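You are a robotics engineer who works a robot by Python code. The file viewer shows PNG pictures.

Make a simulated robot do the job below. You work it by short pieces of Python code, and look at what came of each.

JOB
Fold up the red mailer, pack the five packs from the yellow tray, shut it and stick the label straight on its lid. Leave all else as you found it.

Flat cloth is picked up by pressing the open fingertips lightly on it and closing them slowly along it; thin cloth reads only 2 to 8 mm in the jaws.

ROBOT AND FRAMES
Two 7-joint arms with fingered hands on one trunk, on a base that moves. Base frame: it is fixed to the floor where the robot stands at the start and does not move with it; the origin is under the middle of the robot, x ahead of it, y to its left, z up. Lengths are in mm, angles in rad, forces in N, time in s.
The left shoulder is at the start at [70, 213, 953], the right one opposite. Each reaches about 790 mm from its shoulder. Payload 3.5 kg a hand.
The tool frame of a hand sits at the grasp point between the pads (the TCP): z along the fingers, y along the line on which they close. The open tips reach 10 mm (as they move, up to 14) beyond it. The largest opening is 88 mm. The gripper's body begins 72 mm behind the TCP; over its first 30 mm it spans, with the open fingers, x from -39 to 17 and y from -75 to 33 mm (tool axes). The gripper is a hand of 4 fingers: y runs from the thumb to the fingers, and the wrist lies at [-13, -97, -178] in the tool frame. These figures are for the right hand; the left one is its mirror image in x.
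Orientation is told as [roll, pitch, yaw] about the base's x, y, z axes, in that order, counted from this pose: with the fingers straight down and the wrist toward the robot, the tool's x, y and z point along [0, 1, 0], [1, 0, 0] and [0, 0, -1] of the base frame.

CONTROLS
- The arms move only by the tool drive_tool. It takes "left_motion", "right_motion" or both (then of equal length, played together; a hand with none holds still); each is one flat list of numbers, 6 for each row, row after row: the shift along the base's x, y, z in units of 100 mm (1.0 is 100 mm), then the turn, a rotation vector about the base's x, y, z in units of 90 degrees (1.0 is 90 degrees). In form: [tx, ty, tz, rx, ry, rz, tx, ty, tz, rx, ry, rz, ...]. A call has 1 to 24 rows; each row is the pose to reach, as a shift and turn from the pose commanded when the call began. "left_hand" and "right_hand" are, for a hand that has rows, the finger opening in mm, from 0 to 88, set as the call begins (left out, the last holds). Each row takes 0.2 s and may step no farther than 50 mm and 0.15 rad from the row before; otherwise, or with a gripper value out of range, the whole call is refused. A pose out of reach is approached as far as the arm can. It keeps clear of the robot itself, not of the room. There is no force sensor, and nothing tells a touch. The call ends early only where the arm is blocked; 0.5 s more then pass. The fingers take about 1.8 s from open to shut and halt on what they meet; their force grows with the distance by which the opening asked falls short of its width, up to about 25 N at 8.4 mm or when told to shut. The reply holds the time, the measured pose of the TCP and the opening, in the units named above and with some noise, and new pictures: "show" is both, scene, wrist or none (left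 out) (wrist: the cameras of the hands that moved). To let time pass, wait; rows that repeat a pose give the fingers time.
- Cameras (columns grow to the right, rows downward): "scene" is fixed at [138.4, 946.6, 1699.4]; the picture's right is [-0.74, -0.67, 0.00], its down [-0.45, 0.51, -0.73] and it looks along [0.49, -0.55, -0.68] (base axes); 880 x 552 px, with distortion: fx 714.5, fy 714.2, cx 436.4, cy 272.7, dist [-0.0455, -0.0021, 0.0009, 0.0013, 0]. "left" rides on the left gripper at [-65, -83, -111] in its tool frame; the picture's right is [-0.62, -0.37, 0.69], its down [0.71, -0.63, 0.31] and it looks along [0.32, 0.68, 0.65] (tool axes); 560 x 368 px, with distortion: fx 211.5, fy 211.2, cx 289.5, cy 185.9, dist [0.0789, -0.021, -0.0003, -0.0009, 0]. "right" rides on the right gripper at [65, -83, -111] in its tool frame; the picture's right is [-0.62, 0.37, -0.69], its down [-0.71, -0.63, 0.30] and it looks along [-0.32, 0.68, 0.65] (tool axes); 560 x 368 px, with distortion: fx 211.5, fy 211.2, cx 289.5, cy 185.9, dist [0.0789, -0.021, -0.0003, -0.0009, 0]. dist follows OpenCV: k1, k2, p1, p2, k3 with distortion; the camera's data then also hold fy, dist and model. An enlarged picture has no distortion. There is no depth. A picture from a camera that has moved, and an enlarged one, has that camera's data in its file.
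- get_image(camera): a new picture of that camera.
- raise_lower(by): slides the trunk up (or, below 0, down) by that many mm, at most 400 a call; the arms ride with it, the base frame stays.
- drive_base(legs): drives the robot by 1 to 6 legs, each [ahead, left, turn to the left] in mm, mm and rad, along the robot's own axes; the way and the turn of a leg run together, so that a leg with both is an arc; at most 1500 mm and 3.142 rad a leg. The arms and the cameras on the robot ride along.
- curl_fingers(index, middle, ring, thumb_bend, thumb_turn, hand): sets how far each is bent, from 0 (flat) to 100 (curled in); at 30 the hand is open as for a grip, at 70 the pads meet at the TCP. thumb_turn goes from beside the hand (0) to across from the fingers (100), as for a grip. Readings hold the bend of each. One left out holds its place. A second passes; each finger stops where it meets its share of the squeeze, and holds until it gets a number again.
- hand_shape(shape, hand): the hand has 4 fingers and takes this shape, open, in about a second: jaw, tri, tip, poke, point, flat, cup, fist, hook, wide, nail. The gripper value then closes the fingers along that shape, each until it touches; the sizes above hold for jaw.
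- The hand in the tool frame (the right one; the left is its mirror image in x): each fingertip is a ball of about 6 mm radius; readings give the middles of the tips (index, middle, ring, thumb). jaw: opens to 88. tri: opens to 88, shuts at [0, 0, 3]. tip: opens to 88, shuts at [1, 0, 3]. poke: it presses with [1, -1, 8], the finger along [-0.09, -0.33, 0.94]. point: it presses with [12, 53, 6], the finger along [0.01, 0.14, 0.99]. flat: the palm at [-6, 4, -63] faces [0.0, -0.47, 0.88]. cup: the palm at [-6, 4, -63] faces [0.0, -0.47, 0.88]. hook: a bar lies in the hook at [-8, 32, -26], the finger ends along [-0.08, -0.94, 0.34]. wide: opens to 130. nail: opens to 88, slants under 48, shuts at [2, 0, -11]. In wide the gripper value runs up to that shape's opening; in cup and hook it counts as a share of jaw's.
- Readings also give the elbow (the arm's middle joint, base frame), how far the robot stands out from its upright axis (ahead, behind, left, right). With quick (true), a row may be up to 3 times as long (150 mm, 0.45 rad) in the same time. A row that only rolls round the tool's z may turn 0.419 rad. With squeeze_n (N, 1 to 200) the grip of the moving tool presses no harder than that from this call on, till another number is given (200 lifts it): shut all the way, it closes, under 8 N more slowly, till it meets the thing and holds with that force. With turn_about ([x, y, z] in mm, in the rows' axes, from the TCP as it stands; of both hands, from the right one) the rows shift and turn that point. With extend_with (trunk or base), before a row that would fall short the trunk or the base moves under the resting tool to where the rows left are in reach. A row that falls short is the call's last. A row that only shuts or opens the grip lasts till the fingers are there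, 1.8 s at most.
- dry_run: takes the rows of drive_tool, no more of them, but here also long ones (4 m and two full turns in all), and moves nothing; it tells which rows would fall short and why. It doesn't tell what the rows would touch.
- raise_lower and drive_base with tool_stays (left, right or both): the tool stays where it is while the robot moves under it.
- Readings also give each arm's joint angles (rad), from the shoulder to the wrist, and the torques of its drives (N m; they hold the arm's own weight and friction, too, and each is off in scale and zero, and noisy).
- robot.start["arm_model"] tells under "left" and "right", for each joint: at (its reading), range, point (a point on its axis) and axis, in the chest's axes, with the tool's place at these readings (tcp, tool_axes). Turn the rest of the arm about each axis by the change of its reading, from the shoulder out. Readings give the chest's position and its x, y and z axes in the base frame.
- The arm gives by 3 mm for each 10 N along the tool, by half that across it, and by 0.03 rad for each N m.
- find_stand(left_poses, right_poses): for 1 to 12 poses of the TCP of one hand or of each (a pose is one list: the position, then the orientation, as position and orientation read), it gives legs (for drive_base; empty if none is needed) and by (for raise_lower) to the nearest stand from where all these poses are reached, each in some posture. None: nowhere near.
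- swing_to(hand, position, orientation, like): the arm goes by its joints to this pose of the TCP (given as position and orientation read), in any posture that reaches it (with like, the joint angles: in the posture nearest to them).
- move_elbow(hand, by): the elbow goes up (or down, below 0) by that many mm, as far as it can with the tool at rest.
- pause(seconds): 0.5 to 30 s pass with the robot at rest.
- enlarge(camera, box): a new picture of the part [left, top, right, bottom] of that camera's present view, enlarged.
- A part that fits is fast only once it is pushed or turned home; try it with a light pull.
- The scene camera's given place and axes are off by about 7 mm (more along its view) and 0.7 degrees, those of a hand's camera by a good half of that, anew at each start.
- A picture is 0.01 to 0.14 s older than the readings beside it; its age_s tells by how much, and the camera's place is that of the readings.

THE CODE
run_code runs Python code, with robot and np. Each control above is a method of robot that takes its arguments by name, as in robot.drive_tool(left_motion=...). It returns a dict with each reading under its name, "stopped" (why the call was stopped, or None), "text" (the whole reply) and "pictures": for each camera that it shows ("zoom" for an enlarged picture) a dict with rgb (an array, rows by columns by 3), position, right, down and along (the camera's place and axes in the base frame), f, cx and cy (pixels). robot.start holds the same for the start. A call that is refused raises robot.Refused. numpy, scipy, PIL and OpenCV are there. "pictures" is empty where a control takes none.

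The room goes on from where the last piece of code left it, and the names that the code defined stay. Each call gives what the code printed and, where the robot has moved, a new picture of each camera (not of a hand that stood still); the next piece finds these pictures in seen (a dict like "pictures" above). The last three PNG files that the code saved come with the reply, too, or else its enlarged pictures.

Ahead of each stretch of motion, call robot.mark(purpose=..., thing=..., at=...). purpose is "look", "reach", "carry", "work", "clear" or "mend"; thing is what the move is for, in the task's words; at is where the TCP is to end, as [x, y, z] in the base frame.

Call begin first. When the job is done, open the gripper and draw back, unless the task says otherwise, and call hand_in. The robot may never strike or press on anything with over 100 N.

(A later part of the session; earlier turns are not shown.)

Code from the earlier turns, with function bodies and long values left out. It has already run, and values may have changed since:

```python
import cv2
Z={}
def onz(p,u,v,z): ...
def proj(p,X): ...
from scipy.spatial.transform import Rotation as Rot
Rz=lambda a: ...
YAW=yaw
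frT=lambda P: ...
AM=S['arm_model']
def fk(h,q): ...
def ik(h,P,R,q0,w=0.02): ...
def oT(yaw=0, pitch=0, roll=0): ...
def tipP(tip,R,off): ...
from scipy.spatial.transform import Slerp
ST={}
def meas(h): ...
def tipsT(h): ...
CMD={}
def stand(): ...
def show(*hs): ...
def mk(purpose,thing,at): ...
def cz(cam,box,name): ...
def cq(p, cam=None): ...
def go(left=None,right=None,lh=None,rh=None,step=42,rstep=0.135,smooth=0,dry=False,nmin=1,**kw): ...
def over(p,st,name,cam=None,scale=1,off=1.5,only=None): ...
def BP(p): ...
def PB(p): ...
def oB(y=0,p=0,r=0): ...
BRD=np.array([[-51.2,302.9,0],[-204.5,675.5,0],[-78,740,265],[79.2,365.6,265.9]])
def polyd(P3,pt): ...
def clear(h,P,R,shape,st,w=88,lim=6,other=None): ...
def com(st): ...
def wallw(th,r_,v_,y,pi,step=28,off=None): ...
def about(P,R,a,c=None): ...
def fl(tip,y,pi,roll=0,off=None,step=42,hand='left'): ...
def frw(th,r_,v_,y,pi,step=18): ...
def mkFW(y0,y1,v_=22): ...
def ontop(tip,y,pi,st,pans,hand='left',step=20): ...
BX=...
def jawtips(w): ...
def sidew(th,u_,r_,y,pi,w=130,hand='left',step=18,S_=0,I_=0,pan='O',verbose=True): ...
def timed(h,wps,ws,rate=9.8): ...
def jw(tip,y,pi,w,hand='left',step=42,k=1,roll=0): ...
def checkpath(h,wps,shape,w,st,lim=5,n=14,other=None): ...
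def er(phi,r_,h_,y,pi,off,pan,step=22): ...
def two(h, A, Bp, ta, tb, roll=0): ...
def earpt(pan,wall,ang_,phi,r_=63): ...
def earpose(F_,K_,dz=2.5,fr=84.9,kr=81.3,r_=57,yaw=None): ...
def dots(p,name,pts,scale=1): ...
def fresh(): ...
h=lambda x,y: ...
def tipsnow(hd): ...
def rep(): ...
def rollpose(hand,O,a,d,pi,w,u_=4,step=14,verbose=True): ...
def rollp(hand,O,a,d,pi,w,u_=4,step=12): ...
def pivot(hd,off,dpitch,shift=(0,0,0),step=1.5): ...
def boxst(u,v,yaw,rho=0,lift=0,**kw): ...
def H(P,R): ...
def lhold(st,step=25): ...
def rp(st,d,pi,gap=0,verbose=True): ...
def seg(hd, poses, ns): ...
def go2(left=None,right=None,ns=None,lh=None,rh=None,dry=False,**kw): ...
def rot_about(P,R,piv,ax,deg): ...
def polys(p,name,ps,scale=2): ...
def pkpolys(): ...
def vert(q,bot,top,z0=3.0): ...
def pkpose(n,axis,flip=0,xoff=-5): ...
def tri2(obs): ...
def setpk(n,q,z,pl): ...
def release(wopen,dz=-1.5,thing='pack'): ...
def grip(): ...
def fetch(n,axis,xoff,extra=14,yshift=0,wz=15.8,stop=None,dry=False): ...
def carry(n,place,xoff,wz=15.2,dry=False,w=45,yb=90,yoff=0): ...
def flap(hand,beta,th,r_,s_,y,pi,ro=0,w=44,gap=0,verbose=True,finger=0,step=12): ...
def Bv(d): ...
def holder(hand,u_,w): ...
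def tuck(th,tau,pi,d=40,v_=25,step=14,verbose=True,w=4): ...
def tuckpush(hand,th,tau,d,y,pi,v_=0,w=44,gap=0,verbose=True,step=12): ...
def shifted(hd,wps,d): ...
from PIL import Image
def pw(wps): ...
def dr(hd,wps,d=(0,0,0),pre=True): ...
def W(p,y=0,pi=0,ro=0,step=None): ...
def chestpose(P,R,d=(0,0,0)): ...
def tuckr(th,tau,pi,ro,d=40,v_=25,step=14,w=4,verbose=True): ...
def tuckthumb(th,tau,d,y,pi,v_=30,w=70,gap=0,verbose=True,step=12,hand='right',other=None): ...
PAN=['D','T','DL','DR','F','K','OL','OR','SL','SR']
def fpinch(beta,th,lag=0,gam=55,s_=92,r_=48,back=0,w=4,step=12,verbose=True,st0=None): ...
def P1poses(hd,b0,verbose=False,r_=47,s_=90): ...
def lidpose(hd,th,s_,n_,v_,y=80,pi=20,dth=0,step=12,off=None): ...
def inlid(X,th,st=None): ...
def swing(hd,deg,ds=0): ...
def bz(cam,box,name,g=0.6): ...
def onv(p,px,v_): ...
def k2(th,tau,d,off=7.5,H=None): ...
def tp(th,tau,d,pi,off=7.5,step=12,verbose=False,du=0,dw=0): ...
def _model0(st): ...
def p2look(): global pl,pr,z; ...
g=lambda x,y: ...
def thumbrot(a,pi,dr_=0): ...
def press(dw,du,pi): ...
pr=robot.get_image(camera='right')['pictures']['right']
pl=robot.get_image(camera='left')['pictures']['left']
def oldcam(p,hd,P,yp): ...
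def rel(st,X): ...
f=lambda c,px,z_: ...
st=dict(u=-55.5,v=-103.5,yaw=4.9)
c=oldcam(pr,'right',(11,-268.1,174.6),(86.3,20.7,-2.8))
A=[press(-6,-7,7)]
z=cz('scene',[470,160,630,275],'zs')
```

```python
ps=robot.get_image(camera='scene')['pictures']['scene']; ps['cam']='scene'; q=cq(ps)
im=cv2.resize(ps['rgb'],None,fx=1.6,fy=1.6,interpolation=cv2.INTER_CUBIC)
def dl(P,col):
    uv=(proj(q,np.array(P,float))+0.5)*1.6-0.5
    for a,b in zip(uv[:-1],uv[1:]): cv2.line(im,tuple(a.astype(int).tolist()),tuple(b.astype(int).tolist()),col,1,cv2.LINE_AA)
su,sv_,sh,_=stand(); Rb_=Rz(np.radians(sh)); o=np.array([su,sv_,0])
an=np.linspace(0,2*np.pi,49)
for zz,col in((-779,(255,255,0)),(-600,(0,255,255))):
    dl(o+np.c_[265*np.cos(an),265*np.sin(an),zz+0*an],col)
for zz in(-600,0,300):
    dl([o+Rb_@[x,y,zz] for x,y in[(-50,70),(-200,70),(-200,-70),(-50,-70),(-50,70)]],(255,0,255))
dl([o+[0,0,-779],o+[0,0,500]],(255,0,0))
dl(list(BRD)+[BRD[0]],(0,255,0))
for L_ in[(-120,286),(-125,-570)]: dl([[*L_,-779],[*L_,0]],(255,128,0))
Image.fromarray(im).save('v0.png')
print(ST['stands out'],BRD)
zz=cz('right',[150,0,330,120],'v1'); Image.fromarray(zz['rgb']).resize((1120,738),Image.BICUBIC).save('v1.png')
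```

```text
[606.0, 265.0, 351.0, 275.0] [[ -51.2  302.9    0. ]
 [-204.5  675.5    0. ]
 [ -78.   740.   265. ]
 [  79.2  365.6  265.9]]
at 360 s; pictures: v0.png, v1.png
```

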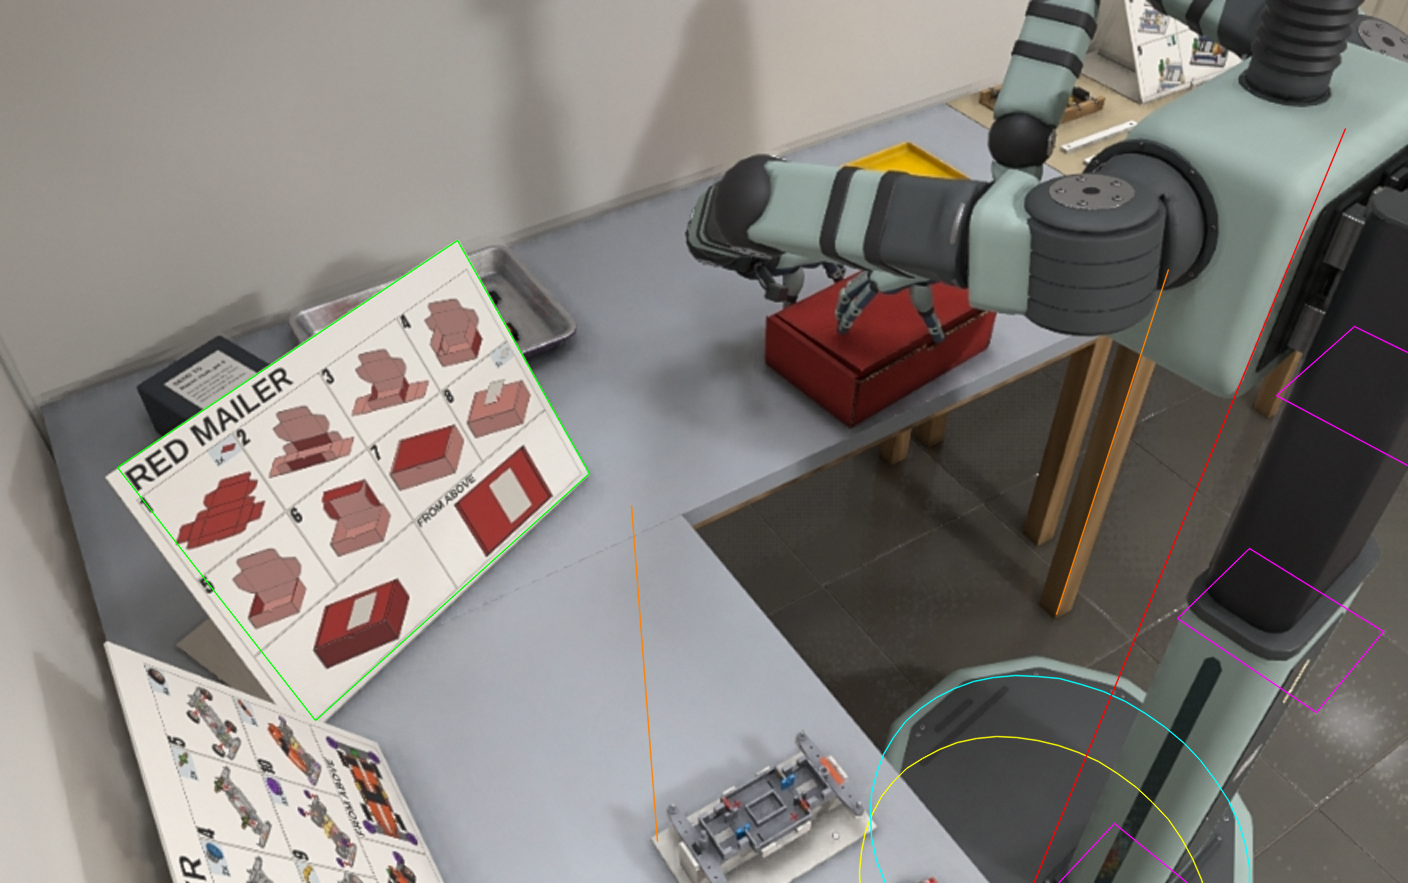

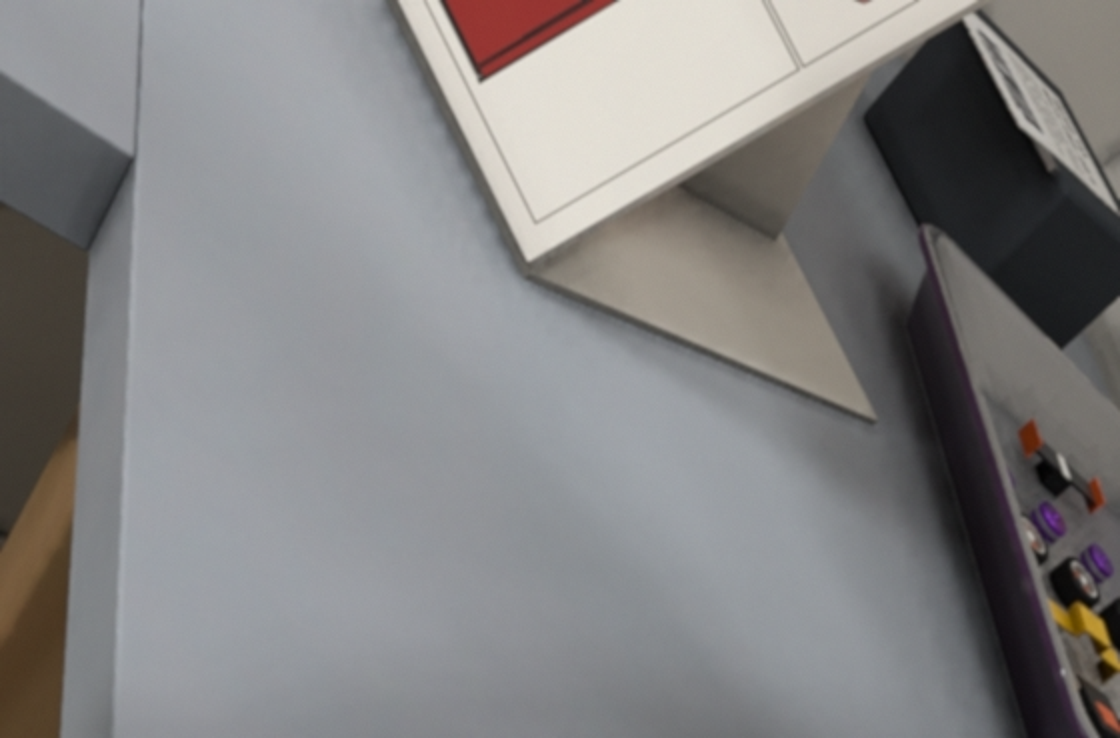

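```python
qz=cq(zz)
for n,px,z_ in [('plate rear right',(875,420),2),('gusset rear',(778,238),3),('board corner',(527,265),2),('tray rim near-left',(925,228),28),('tray bottom near-left',(907,322),1),('disp bottom FL',(865,118),1),('disp bottom FR?',(1063,345),1),('label near-left',(968,18),72.6),('label near-right',(1020,130),72.6)]:
    print(n,onz(qz,*h(*px),z_).round(0))
LN=np.array([180,604.5,72.6]); LA=np.radians(23); la=np.array([np.cos(LA),np.sin(LA),0]); lb=np.array([-np.sin(LA),np.cos(LA),0])
def palmup(az,eps): return oT(az+180,-(90-eps))
def tochest(P,R,sd):
    Q=Rz(np.radians(sd[2])); return Q.T@(np.array(P)-[sd[0],sd[1],sd[3]]),Q.T@R
def fromchest(X,sd): return np.array(X)@Rz(np.radians(sd[2])).T+[sd[0],sd[1],sd[3]]
rng=np.random.default_rng(0)
def armclear(hd,q,sd):
    t,Rt,pts=fk(hd,q); S_,E_,W_=fromchest(pts[[1,3,5]],sd)
    c=min([polyd(BRD,x)-55 for x in np.linspace(S_,E_,6)]+[polyd(BRD,x)-48 for x in np.linspace(E_,W_,8)])
    return c,E_,W_
def sols(hd,P,R,sd,n=14):
    Pc,Rc=tochest(P,R,sd); lo,hi=np.array(AM[hd]['range']).T; out=[]
    for _ in range(n):
        q,e=ik(hd,Pc,Rc,rng.uniform(lo,hi),w=0.002)
        if e<1:
            c,E_,W_=armclear(hd,q,sd); out.append((np.minimum(q-lo,hi-q).min(),c,q,E_))
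    return sorted(out,key=lambda o:-min(o[0]*200,o[1]))
import time; t0=time.time()
for hd,sd in [('left',(-260,0,0,437)),('left',(-260,0,30,437)),('right',(-330,45,80,437))]:
  for az in(23,60,95):
    R=palmup(az,30); o=sols(hd,LN+10*la-15*lb*(az>30),R,sd,n=10)
    print(hd,sd,az,len(o),[(round(a[0],2),round(a[1]),a[2].round(2).tolist(),a[3].round(0).tolist()) for a in o[:2]])
print(time.time()-t0)
```

```text
plate rear right [121. 387.   2.]
gusset rear [ 82. 464.   3.]
board corner [-54. 315.   2.]
tray rim near-left [167. 526.  28.]
tray bottom near-left [176. 499.   1.]
disp bottom FL [197. 685.   1.]
disp bottom FR? [371. 655.   1.]
label near-left [191. 661.  73.]
label near-right [206. 586.  73.]
left (-260, 0, 0, 437) 23 7 [(np.float64(0.21), 17, [1.5, 0.36, -1.12, 1.25, -1.01, 0.31, -2.79], [73.0, 342.0, 406.0]), (np.float64(0.0), 21, [1.66, 0.46, -0.89, 1.3, -0.83, 0.14, -3.0], [62.0, 365.0, 443.0])]
left (-260, 0, 0, 437) 60 8 [(np.float64(0.24), 16, [1.56, 1.17, 1.04, 1.29, 0.9, 0.23, 2.77], [-55.0, 475.0, 422.0]), (np.float64(0.04), 29, [1.83, 1.05, 0.54, 1.33, 0.72, 0.1, 2.96], [-32.0, 462.0, 454.0])]
left (-260, 0, 0, 437) 95 5 [(np.float64(0.11), 15, [1.13, 0.88, 2.0, 0.66, 1.3, 0.62, 2.89], [2.0, 422.0, 359.0]), (np.float64(0.05), 20, [1.18, 0.88, 1.86, 0.67, 1.29, 0.53, 2.95], [5.0, 422.0, 365.0])]
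left (-260, 0, 30, 437) 23 5 [(np.float64(0.4), -14, [1.46, -0.0, -0.91, 0.59, -0.82, -0.15, -2.52], [-66.0, 383.0, 389.0]), (np.float64(0.65), -18, [1.47, 0.4, 0.99, 0.69, 0.67, -0.26, 2.0], [-114.0, 438.0, 393.0])]
left (-260, 0, 30, 437) 60 7 [(np.float64(0.27), 1, [1.53, -0.13, -0.57, 0.67, -0.33, -0.5, -2.16], [-43.0, 345.0, 401.0]), (np.float64(0.26), -4, [1.47, -0.14, -0.8, 0.59, -0.54, -0.46, -1.92], [-44.0, 345.0, 389.0])]
left (-260, 0, 30, 437) 95 0 []
right (-330, 45, 80, 437) 23 8 [(np.float64(0.46), -3, [1.54, 0.15, -0.0, 0.64, 0.36, -0.6, -2.54], [-15.0, 354.0, 400.0]), (np.float64(0.43), -8, [1.46, 0.03, -0.8, 0.57, -0.52, -0.58, -1.65], [-28.0, 355.0, 386.0])]
right (-330, 45, 80, 437) 60 7 [(np.float64(0.43), 28, [1.64, 0.61, 0.66, 1.03, 0.57, -0.13, 2.57], [87.0, 297.0, 433.0]), (np.float64(0.21), 28, [1.72, 0.51, 0.37, 1.07, 0.37, -0.2, 2.79], [70.0, 311.0, 450.0])]
right (-330, 45, 80, 437) 95 8 [(np.float64(0.67), 54, [1.71, 0.58, 0.16, 0.99, -0.07, -0.43, 2.33], [90.0, 295.0, 444.0]), (np.float64(0.63), 54, [1.71, 0.56, 0.12, 0.99, -0.11, -0.43, 2.37], [88.0, 297.0, 444.0])]
13.55906629562378
at 360 s; pictures: none, as the robot has not moved
```

```python
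BX.update(u=-62,v=-106.5,yaw=6.4,D=86.7,T=88,DL=90,DR=90)
def side(hd,v_,al=0,lean=15,u_=-32,w_=43,step=12):
    sg=1 if hd=='left' else -1
    R=Rot.from_rotvec(-np.radians(lean)*Bv([0,1,0])).as_matrix()@oB(-89*sg,24)
    P=tipP(BP([u_,sg*v_,w_]),R,jawtips(44)[1]*[sg,1,1])
    P,R=rot_about(P,R,BP([81,0,1]),Bv([0,1,0]),al); return (P,R,step)
Pl,Rl=CMD['left']; preL=side('left',141,step=30); sl=Slerp([0,1],Rot.from_matrix([Rl,preL[1]]))
wl=[(Pl+Bv([14,12,6]),Rl,20),(BP([112,175,62]),sl(0.4).as_matrix()),(BP([50,195,50]),sl(0.8).as_matrix()),preL]
Pr,Rr=CMD['right']; preR=side('right',141,step=30); sl=Slerp([0,1],Rot.from_matrix([Rr,preR[1]]))
wr=[(Pr+Bv([3,-20,14]),sl(0.05).as_matrix(),25),(BP([-30,-140,112]),sl(0.7).as_matrix()),(BP([-30,-178,85]),sl(0.95).as_matrix()),preR]
checkpath('left',wl,'jaw',66,BX,lim=7,n=24); checkpath('right',wr,'jaw',50,BX,lim=7,n=24)
for hd,w_ in(('left',wl),('right',wr)):
    print(hd,PB(w_[-1][0]).round(0),clear(hd,*side(hd,129)[:2],'jaw',BX,w=44,lim=14))
    print(dr(hd,w_+[side(hd,121,a) for a in(0,15,30,50,25,0)],pre=False))
```

```text
left 0 [92.4 33.4 51.3] {'index/K': 4, 'thumb/K': 5, 'index/D': 6}
left 23 [-39.1 168.4  33.9] {'index/OL': 4, 'middle/OL': 5, 'ring/OL': 6}
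right 0 [-51.8  49.7 103.6] {'thumb/D': 5, 'thumb/T': 6}
left [-39. 168.  34.] {'index/FL': 5, 'middle/FL': 6, 'ring/FL': 7, 'index/DL': 13, 'middle/DL': 13, 'index/OL': 2, 'middle/OL': 2, 'ring/OL': 4, 'index/SL': 9, 'middle/SL': 8, 'ring/SL': 8, 'index/IL': 9, 'middle/IL': 9, 'ring/IL': 11, 'thumb/table': 12}
every row is in reach
right [ -39. -168.   34.] {'index/FR': 5, 'middle/FR': 5, 'ring/FR': 7, 'index/DR': 13, 'middle/DR': 13, 'index/OR': 2, 'middle/OR': 2, 'ring/OR': 4, 'index/SR': 9, 'middle/SR': 8, 'ring/SR': 8, 'index/IR': 9, 'middle/IR': 9, 'ring/IR': 11, 'thumb/table': 12}
every row is in reach
at 360 s; pictures: scene
```

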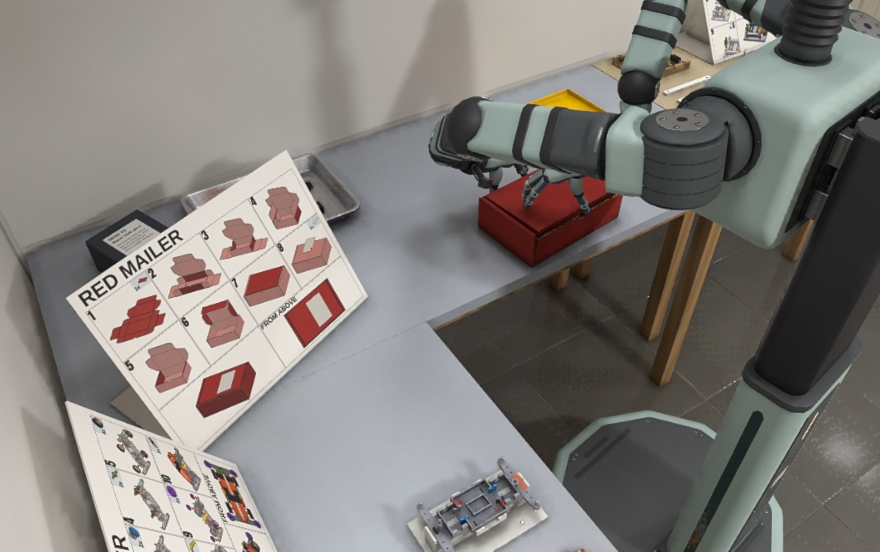

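```python
mk('mend','red mailer (pack under the tuck flap)',side('right',122)[0])
go(left=wl,right=wr,lh=44,rh=44,smooth=1)
go2(left=[side('left',122)],right=[side('right',122)],ns=[2])
show()
print([PB(t).round(1).tolist() for t in tipsT('left')],[PB(t).round(1).tolist() for t in tipsT('right')])
a1=bz('left',[250,60,520,300],'a1'); a2=bz('right',[40,60,310,300],'a2')
```

```text
left P [-119.2   43.5   33.2] ypr [-88.8  24.2  16.7] err [-1.7  5.9 -0.7] rot [-0.8 -0.3  0.6] w 40.6 elbow [-307.4  308.8  387.8]
   tips [[-122.0, 16.0, 39.7], [-110.2, 25.0, 41.6], [-97.0, 22.2, 49.8], [-118.8, 67.6, 18.6]] tq [7.37, -3.48, 6.08, 3.25, -1.06, -1.11, 0.01]
right P [ -84.7 -265.4   33.5] ypr [102.3  23.8 -16.4] err [-0.5 -6.  -0.4] rot [0.4 0.1 0.3] w 41.3 elbow [-125.4 -502.5  416.1]
   tips [[-94.6, -239.7, 40.6], [-80.1, -245.4, 42.4], [-67.0, -239.7, 50.3], [-79.1, -289.3, 18.5]] tq [11.66, -5.36, 6.1, 2.39, -2.24, -0.86, 0.18]
[[-46.0, 128.4, 39.7], [-33.3, 136.0, 41.6], [-20.5, 131.9, 49.8], [-37.0, 179.4, 18.6]] [[-47.2, -128.8, 40.6], [-33.4, -136.1, 42.4], [-19.8, -131.8, 50.3], [-37.3, -179.8, 18.5]]
at 364 s; pictures: scene, right, left, a1.png, a2.png
```

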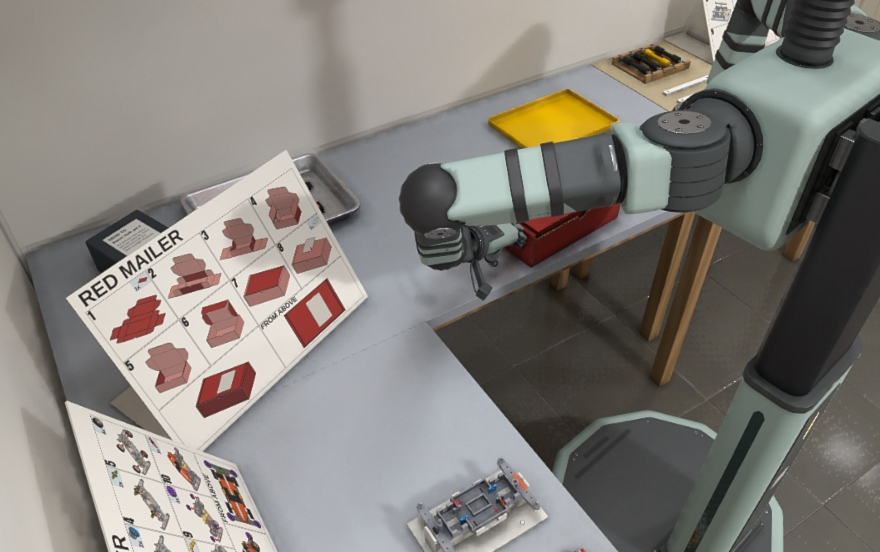

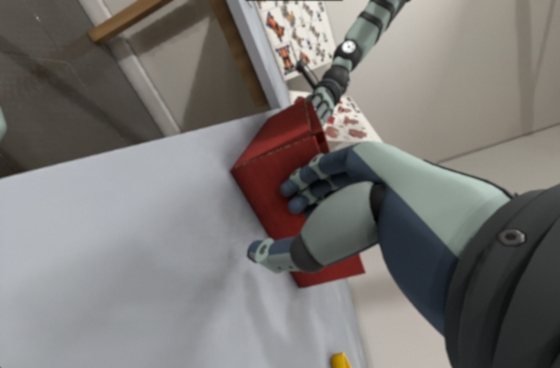

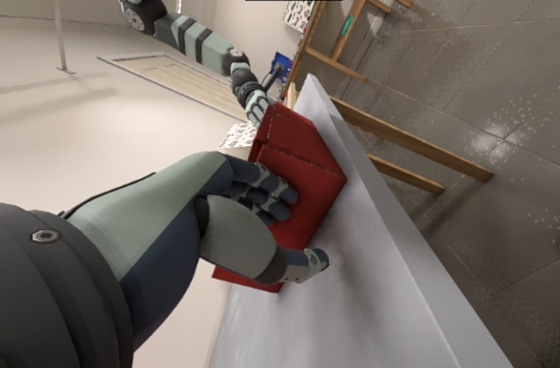

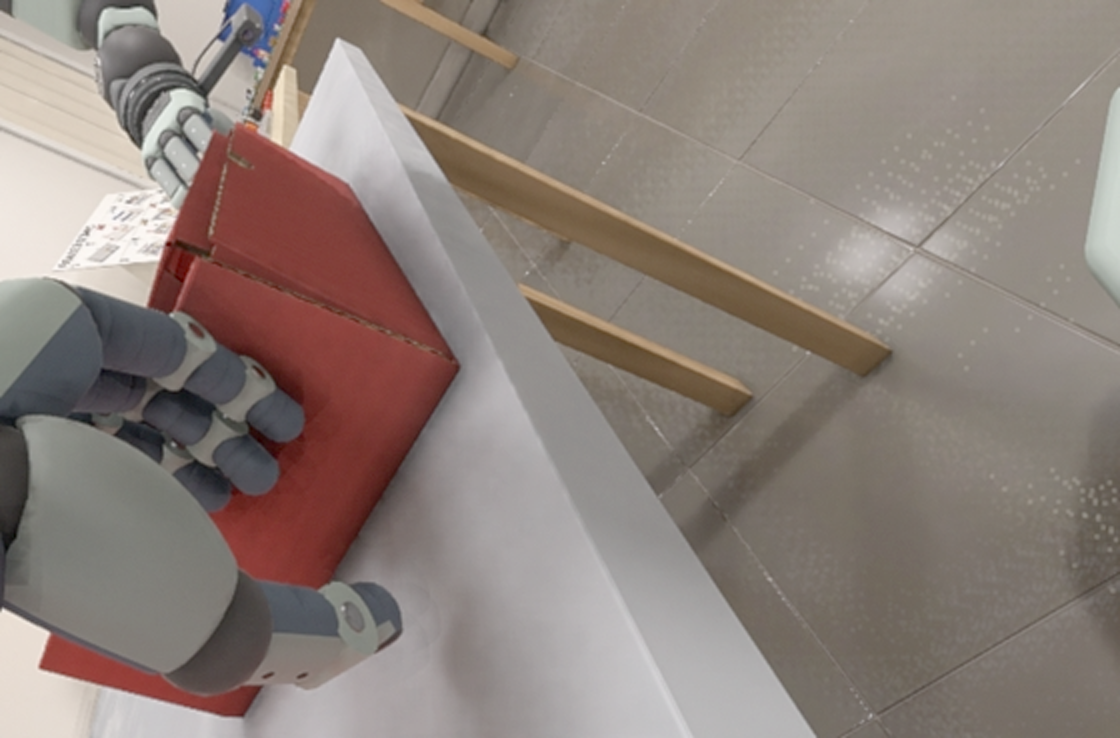

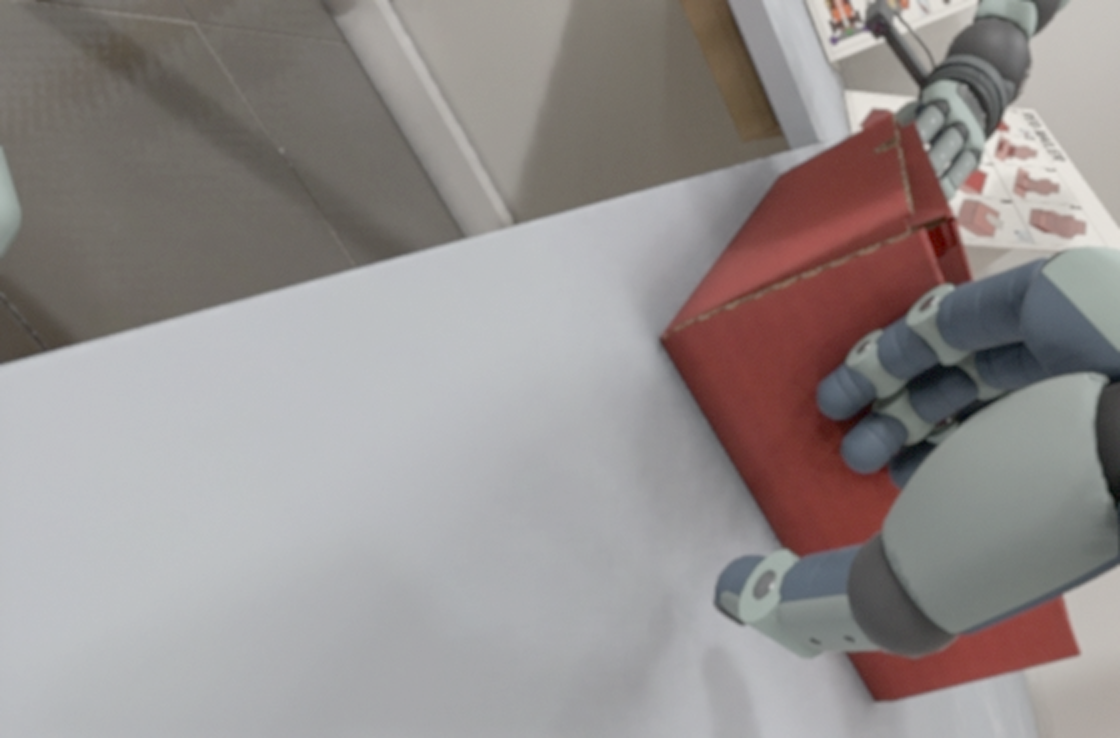

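```python
al=[8,16,24,31,38,44,50]; ns=[1,1,1,1,2,2,2]
L_=[side('left',122,a) for a in al]; R_=[side('right',122,a) for a in al]
assert go2(left=L_,right=R_,ns=ns,dry=True)
mk('mend','red mailer (pack under the tuck flap)',R_[-1][0])
go2(left=L_,right=R_,ns=ns)
show()
z=cz('scene',[440,120,660,280],'zs')
```

```text
10 rows: every row is in reach
left P [-49.5  53.5 112. ] ypr [-67.1  18.7 -37.3] err [ 0.3  8.3 -2.1] rot [0.2 0.1 1.4] w 43.4 elbow [-230.1  246.6  387.4]
   tips [[-45.1, 26.8, 120.6], [-34.1, 28.6, 112.4], [-20.5, 31.3, 108.8], [-61.5, 76.3, 100.4]] tq [12.8, -6.76, 9.64, 3.25, -1.36, -0.82, 0.07]
right P [ -14.5 -260.3  111.9] ypr [80.4 18.7 37.6] err [ 2.  -8.6 -2.2] rot [-0.1  0.3 -0.8] w 42.7 elbow [-124.6 -492.2  393.8]
   tips [[-16.2, -233.7, 121.5], [-5.6, -233.9, 111.2], [8.6, -232.4, 107.5], [-21.7, -285.7, 100.3]] tq [16.73, -9.03, 8.53, 2.5, -2.42, 1.13, 0.14]
at 366 s; pictures: scene, right, left, zs.png
```

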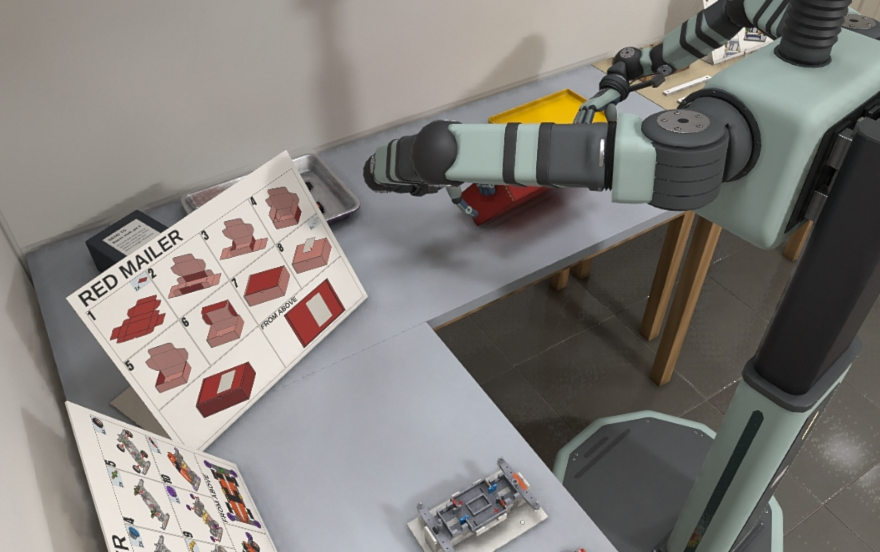

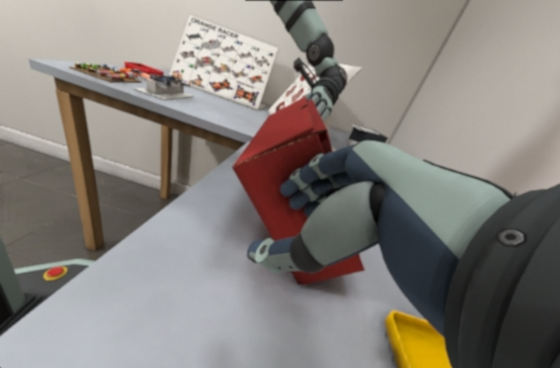

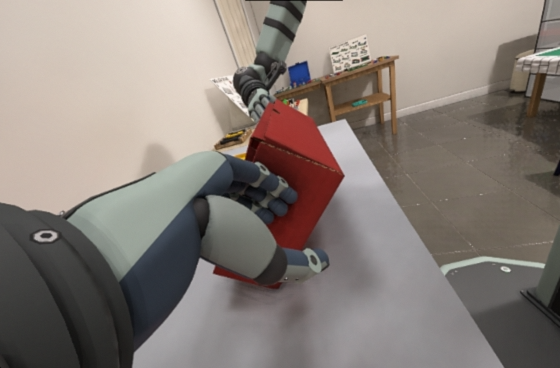

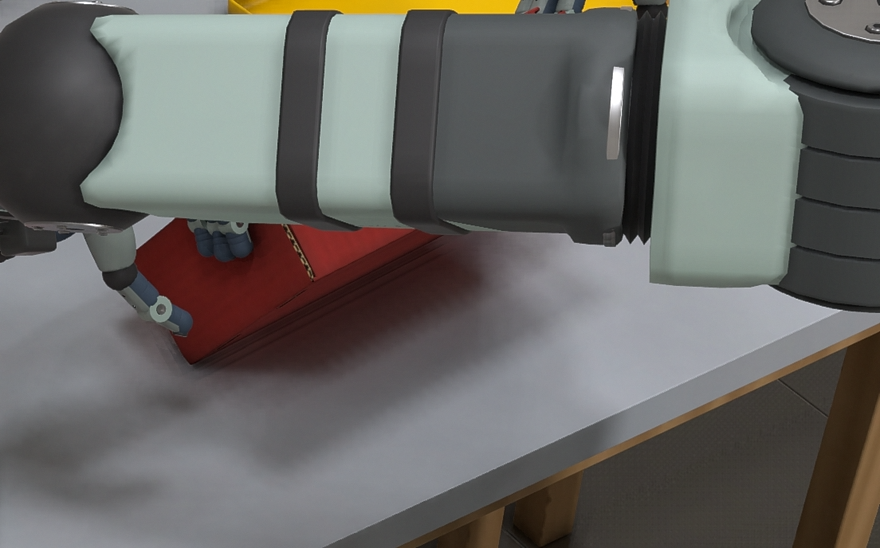

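```python
al=[43,35,27,19,11,4,0.5]; sh=[3,7,12,16,19,20,20]
L_=[(side('left',122,a)[0]+Bv([s_,0,0.5]),side('left',122,a)[1]) for a,s_ in zip(al,sh)]; R_=[(side('right',122,a)[0]+Bv([s_,0,0.5]),side('right',122,a)[1]) for a,s_ in zip(al,sh)]
L_.append((L_[-1][0]+Bv([0,24,0]),L_[-1][1])); R_.append((R_[-1][0]+Bv([0,-24,0]),R_[-1][1]))
ns=[1,1,1,1,1,1,2,2]
assert go2(left=L_,right=R_,ns=ns,dry=True)
mk('mend','red mailer (pack under the tuck flap)',R_[-1][0])
go2(left=L_,right=R_,ns=ns)
show()
c_=BP([20,0,0]); BX.update(u=float(c_[0]),v=float(c_[1]))
pl=robot.get_image(camera='left')['pictures']['left']; pl['cam']='left'
pr=robot.get_image(camera='right')['pictures']['right']; pr['cam']='right'
over(pl,BX,'ol',cam='left',scale=2,only=PAN); over(pr,BX,'or',cam='right',scale=2,only=PAN)
z=cz('scene',[460,150,630,275],'zs')
```

```text
10 rows: every row is in reach
left P [-101.4   65.5   35. ] ypr [-88.7  23.7  15.8] err [-1.4  1.8 -0.4] rot [-0.3  0.   0.3] w 53.2 elbow [-301.8  305.4  388.5]
   tips [[-104.3, 38.0, 41.3], [-91.7, 23.0, 54.4], [-79.5, 42.0, 52.6], [-100.8, 90.0, 22.3]] tq [9.51, 0.57, 3.92, -0.13, -0.61, -0.27, 0.04]
right P [ -63.  -280.9   36.7] ypr [101.9  23.5 -15.5] err [-1.7 -0.   1.3] rot [0.  0.3 0.3] w 53.4 elbow [-126.4 -501.3  416.6]
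   tips [[-72.8, -255.2, 43.7], [-62.5, -239.5, 54.9], [-46.1, -253.3, 53.5], [-57.6, -305.0, 21.7]] tq [13.14, -1.72, 1.04, -0.52, -1.11, 0.02, 0.1]
at 369 s; pictures: scene, right, left, ol.png, or.png, zs.png
```

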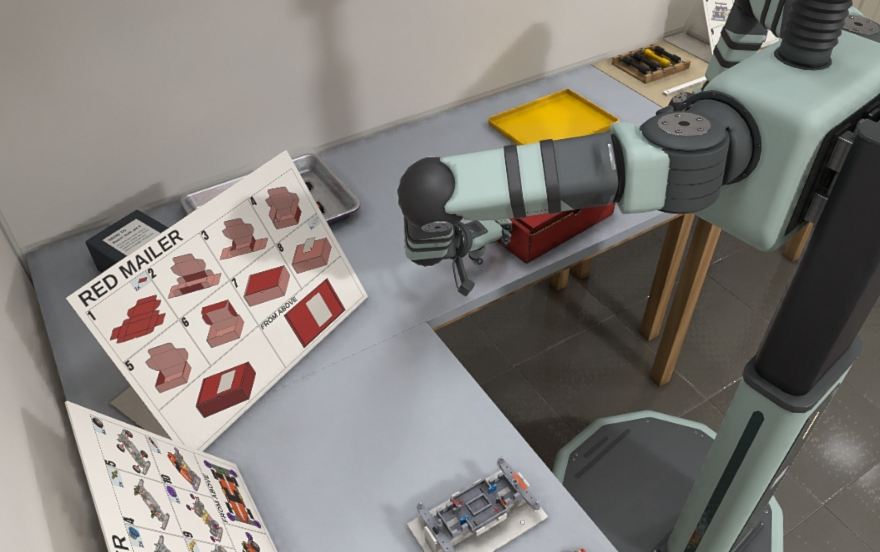

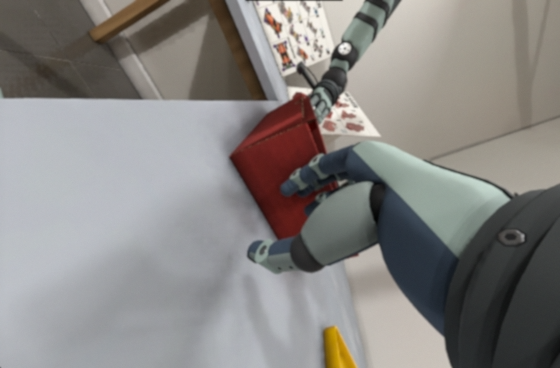

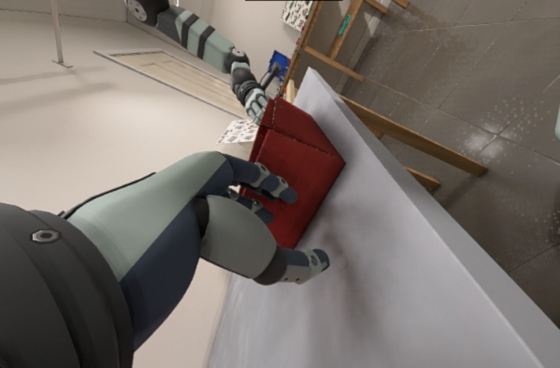

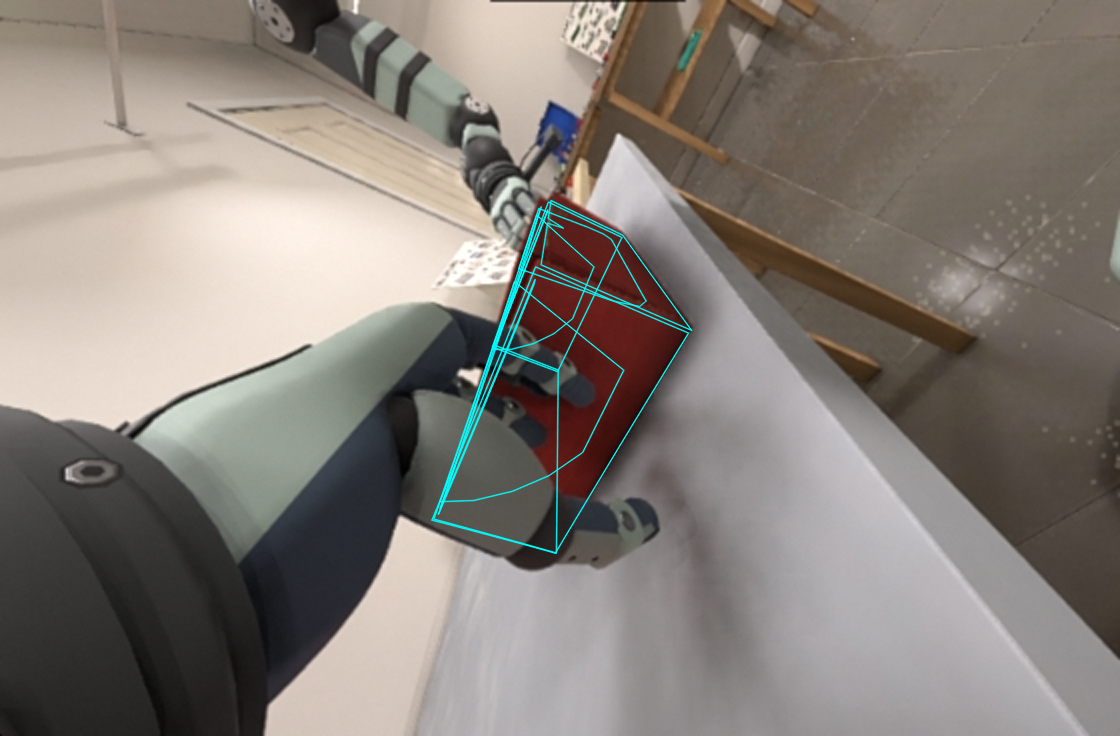

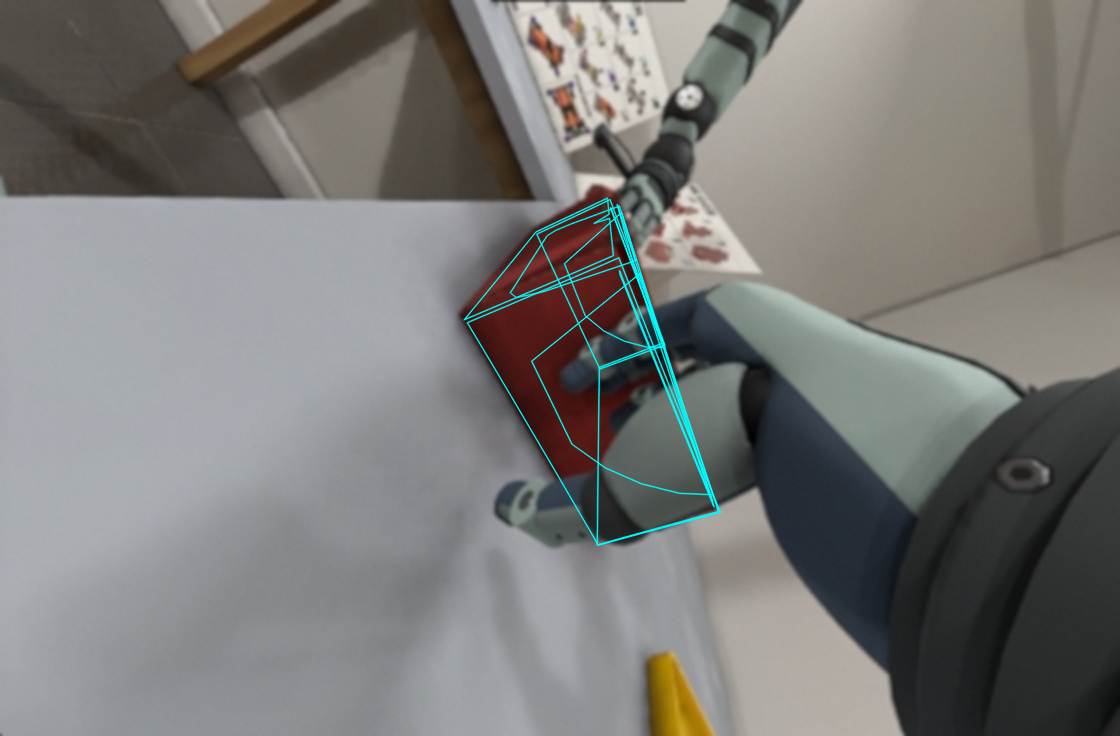

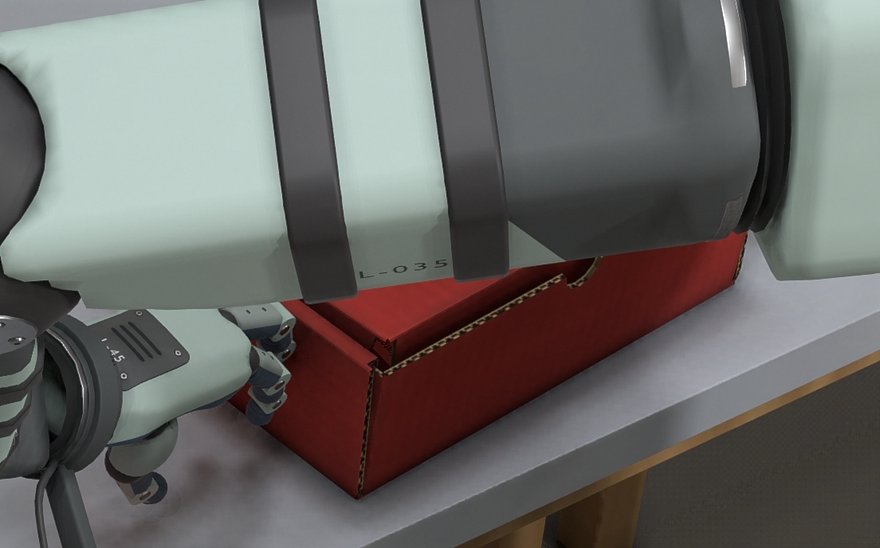

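```python
Rp=oB(-62,0); Pp=BP([-50,35,86.5])   # fingertips 9-11 mm below the TCP
Pl,Rl=CMD['left']; sl=Slerp([0,1],Rot.from_matrix([Rl,Rp]))
wl=[(Pl+Bv([0,12,30]),sl(0.1).as_matrix()),(BP([-42,160,112]),sl(0.5).as_matrix()),(BP([-48,70,116]),sl(0.95).as_matrix()),(Pp+[0,0,14],Rp,25),(Pp+[0,0,-8],Rp,8)]
Pr,Rr=CMD['right']; Rup=oB(70,10); sl=Slerp([0,1],Rot.from_matrix([Rr,Rup]))
wr=[(Pr+Bv([0,-16,30]),sl(0.1).as_matrix()),(BP([10,-215,200]),Rup)]
checkpath('left',wl[:-1],'jaw',30,BX,lim=6,n=20)
assert go(left=wl,right=wr,dry=True)
mk('work','lid of the red mailer',Pp)
go(left=wl,right=wr,lh=24,rh=34,smooth=1)
show()
print([PB(t).round(1).tolist() for t in tipsT('left')])
z=cz('scene',[460,150,630,275],'zs')
a1=bz('left',[230,60,500,300],'a1'); a2=bz('right',[60,20,330,240],'a2')
```

```text
left 19 [-50.   35.  100.5] {'thumb/D': 6}
10 rows: every row is in reach
left P [-95.  -74.9  82.8] ypr [-55.4   0.5   0.1] err [0.7 0.2 4.3] rot [-0.3 -0.4  0.2] w 25.1 elbow [-210.   225.6  450. ]
   tips [[-90.0, -93.1, 80.6], [-76.8, -84.1, 80.2], [-66.1, -77.0, 82.5], [-105.5, -59.6, 81.2]] tq [8.26, -0.13, 1.97, -0.62, 0.33, 0.53, -0.12]
right P [  -7.8 -317.1  199. ] ypr [76.7 10.2  0. ] err [ 0.4 -0.3 -1. ] rot [ 0.2 -0.   0.3] w 33.8 elbow [-173.  -496.8  599.4]
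   tips [[-7.7, -293.1, 200.3], [6.3, -296.8, 199.3], [19.9, -300.2, 202.9], [-13.3, -339.3, 192.0]] tq [12.01, -6.15, 2.17, -2.9, -1.04, 0.18, 0.12]
[[-46.4, 16.4, 80.6], [-32.2, 23.9, 80.2], [-20.8, 29.8, 82.5], [-58.0, 51.5, 81.2]]
at 372 s; pictures: scene, right, left, zs.png, a1.png, a2.png
```

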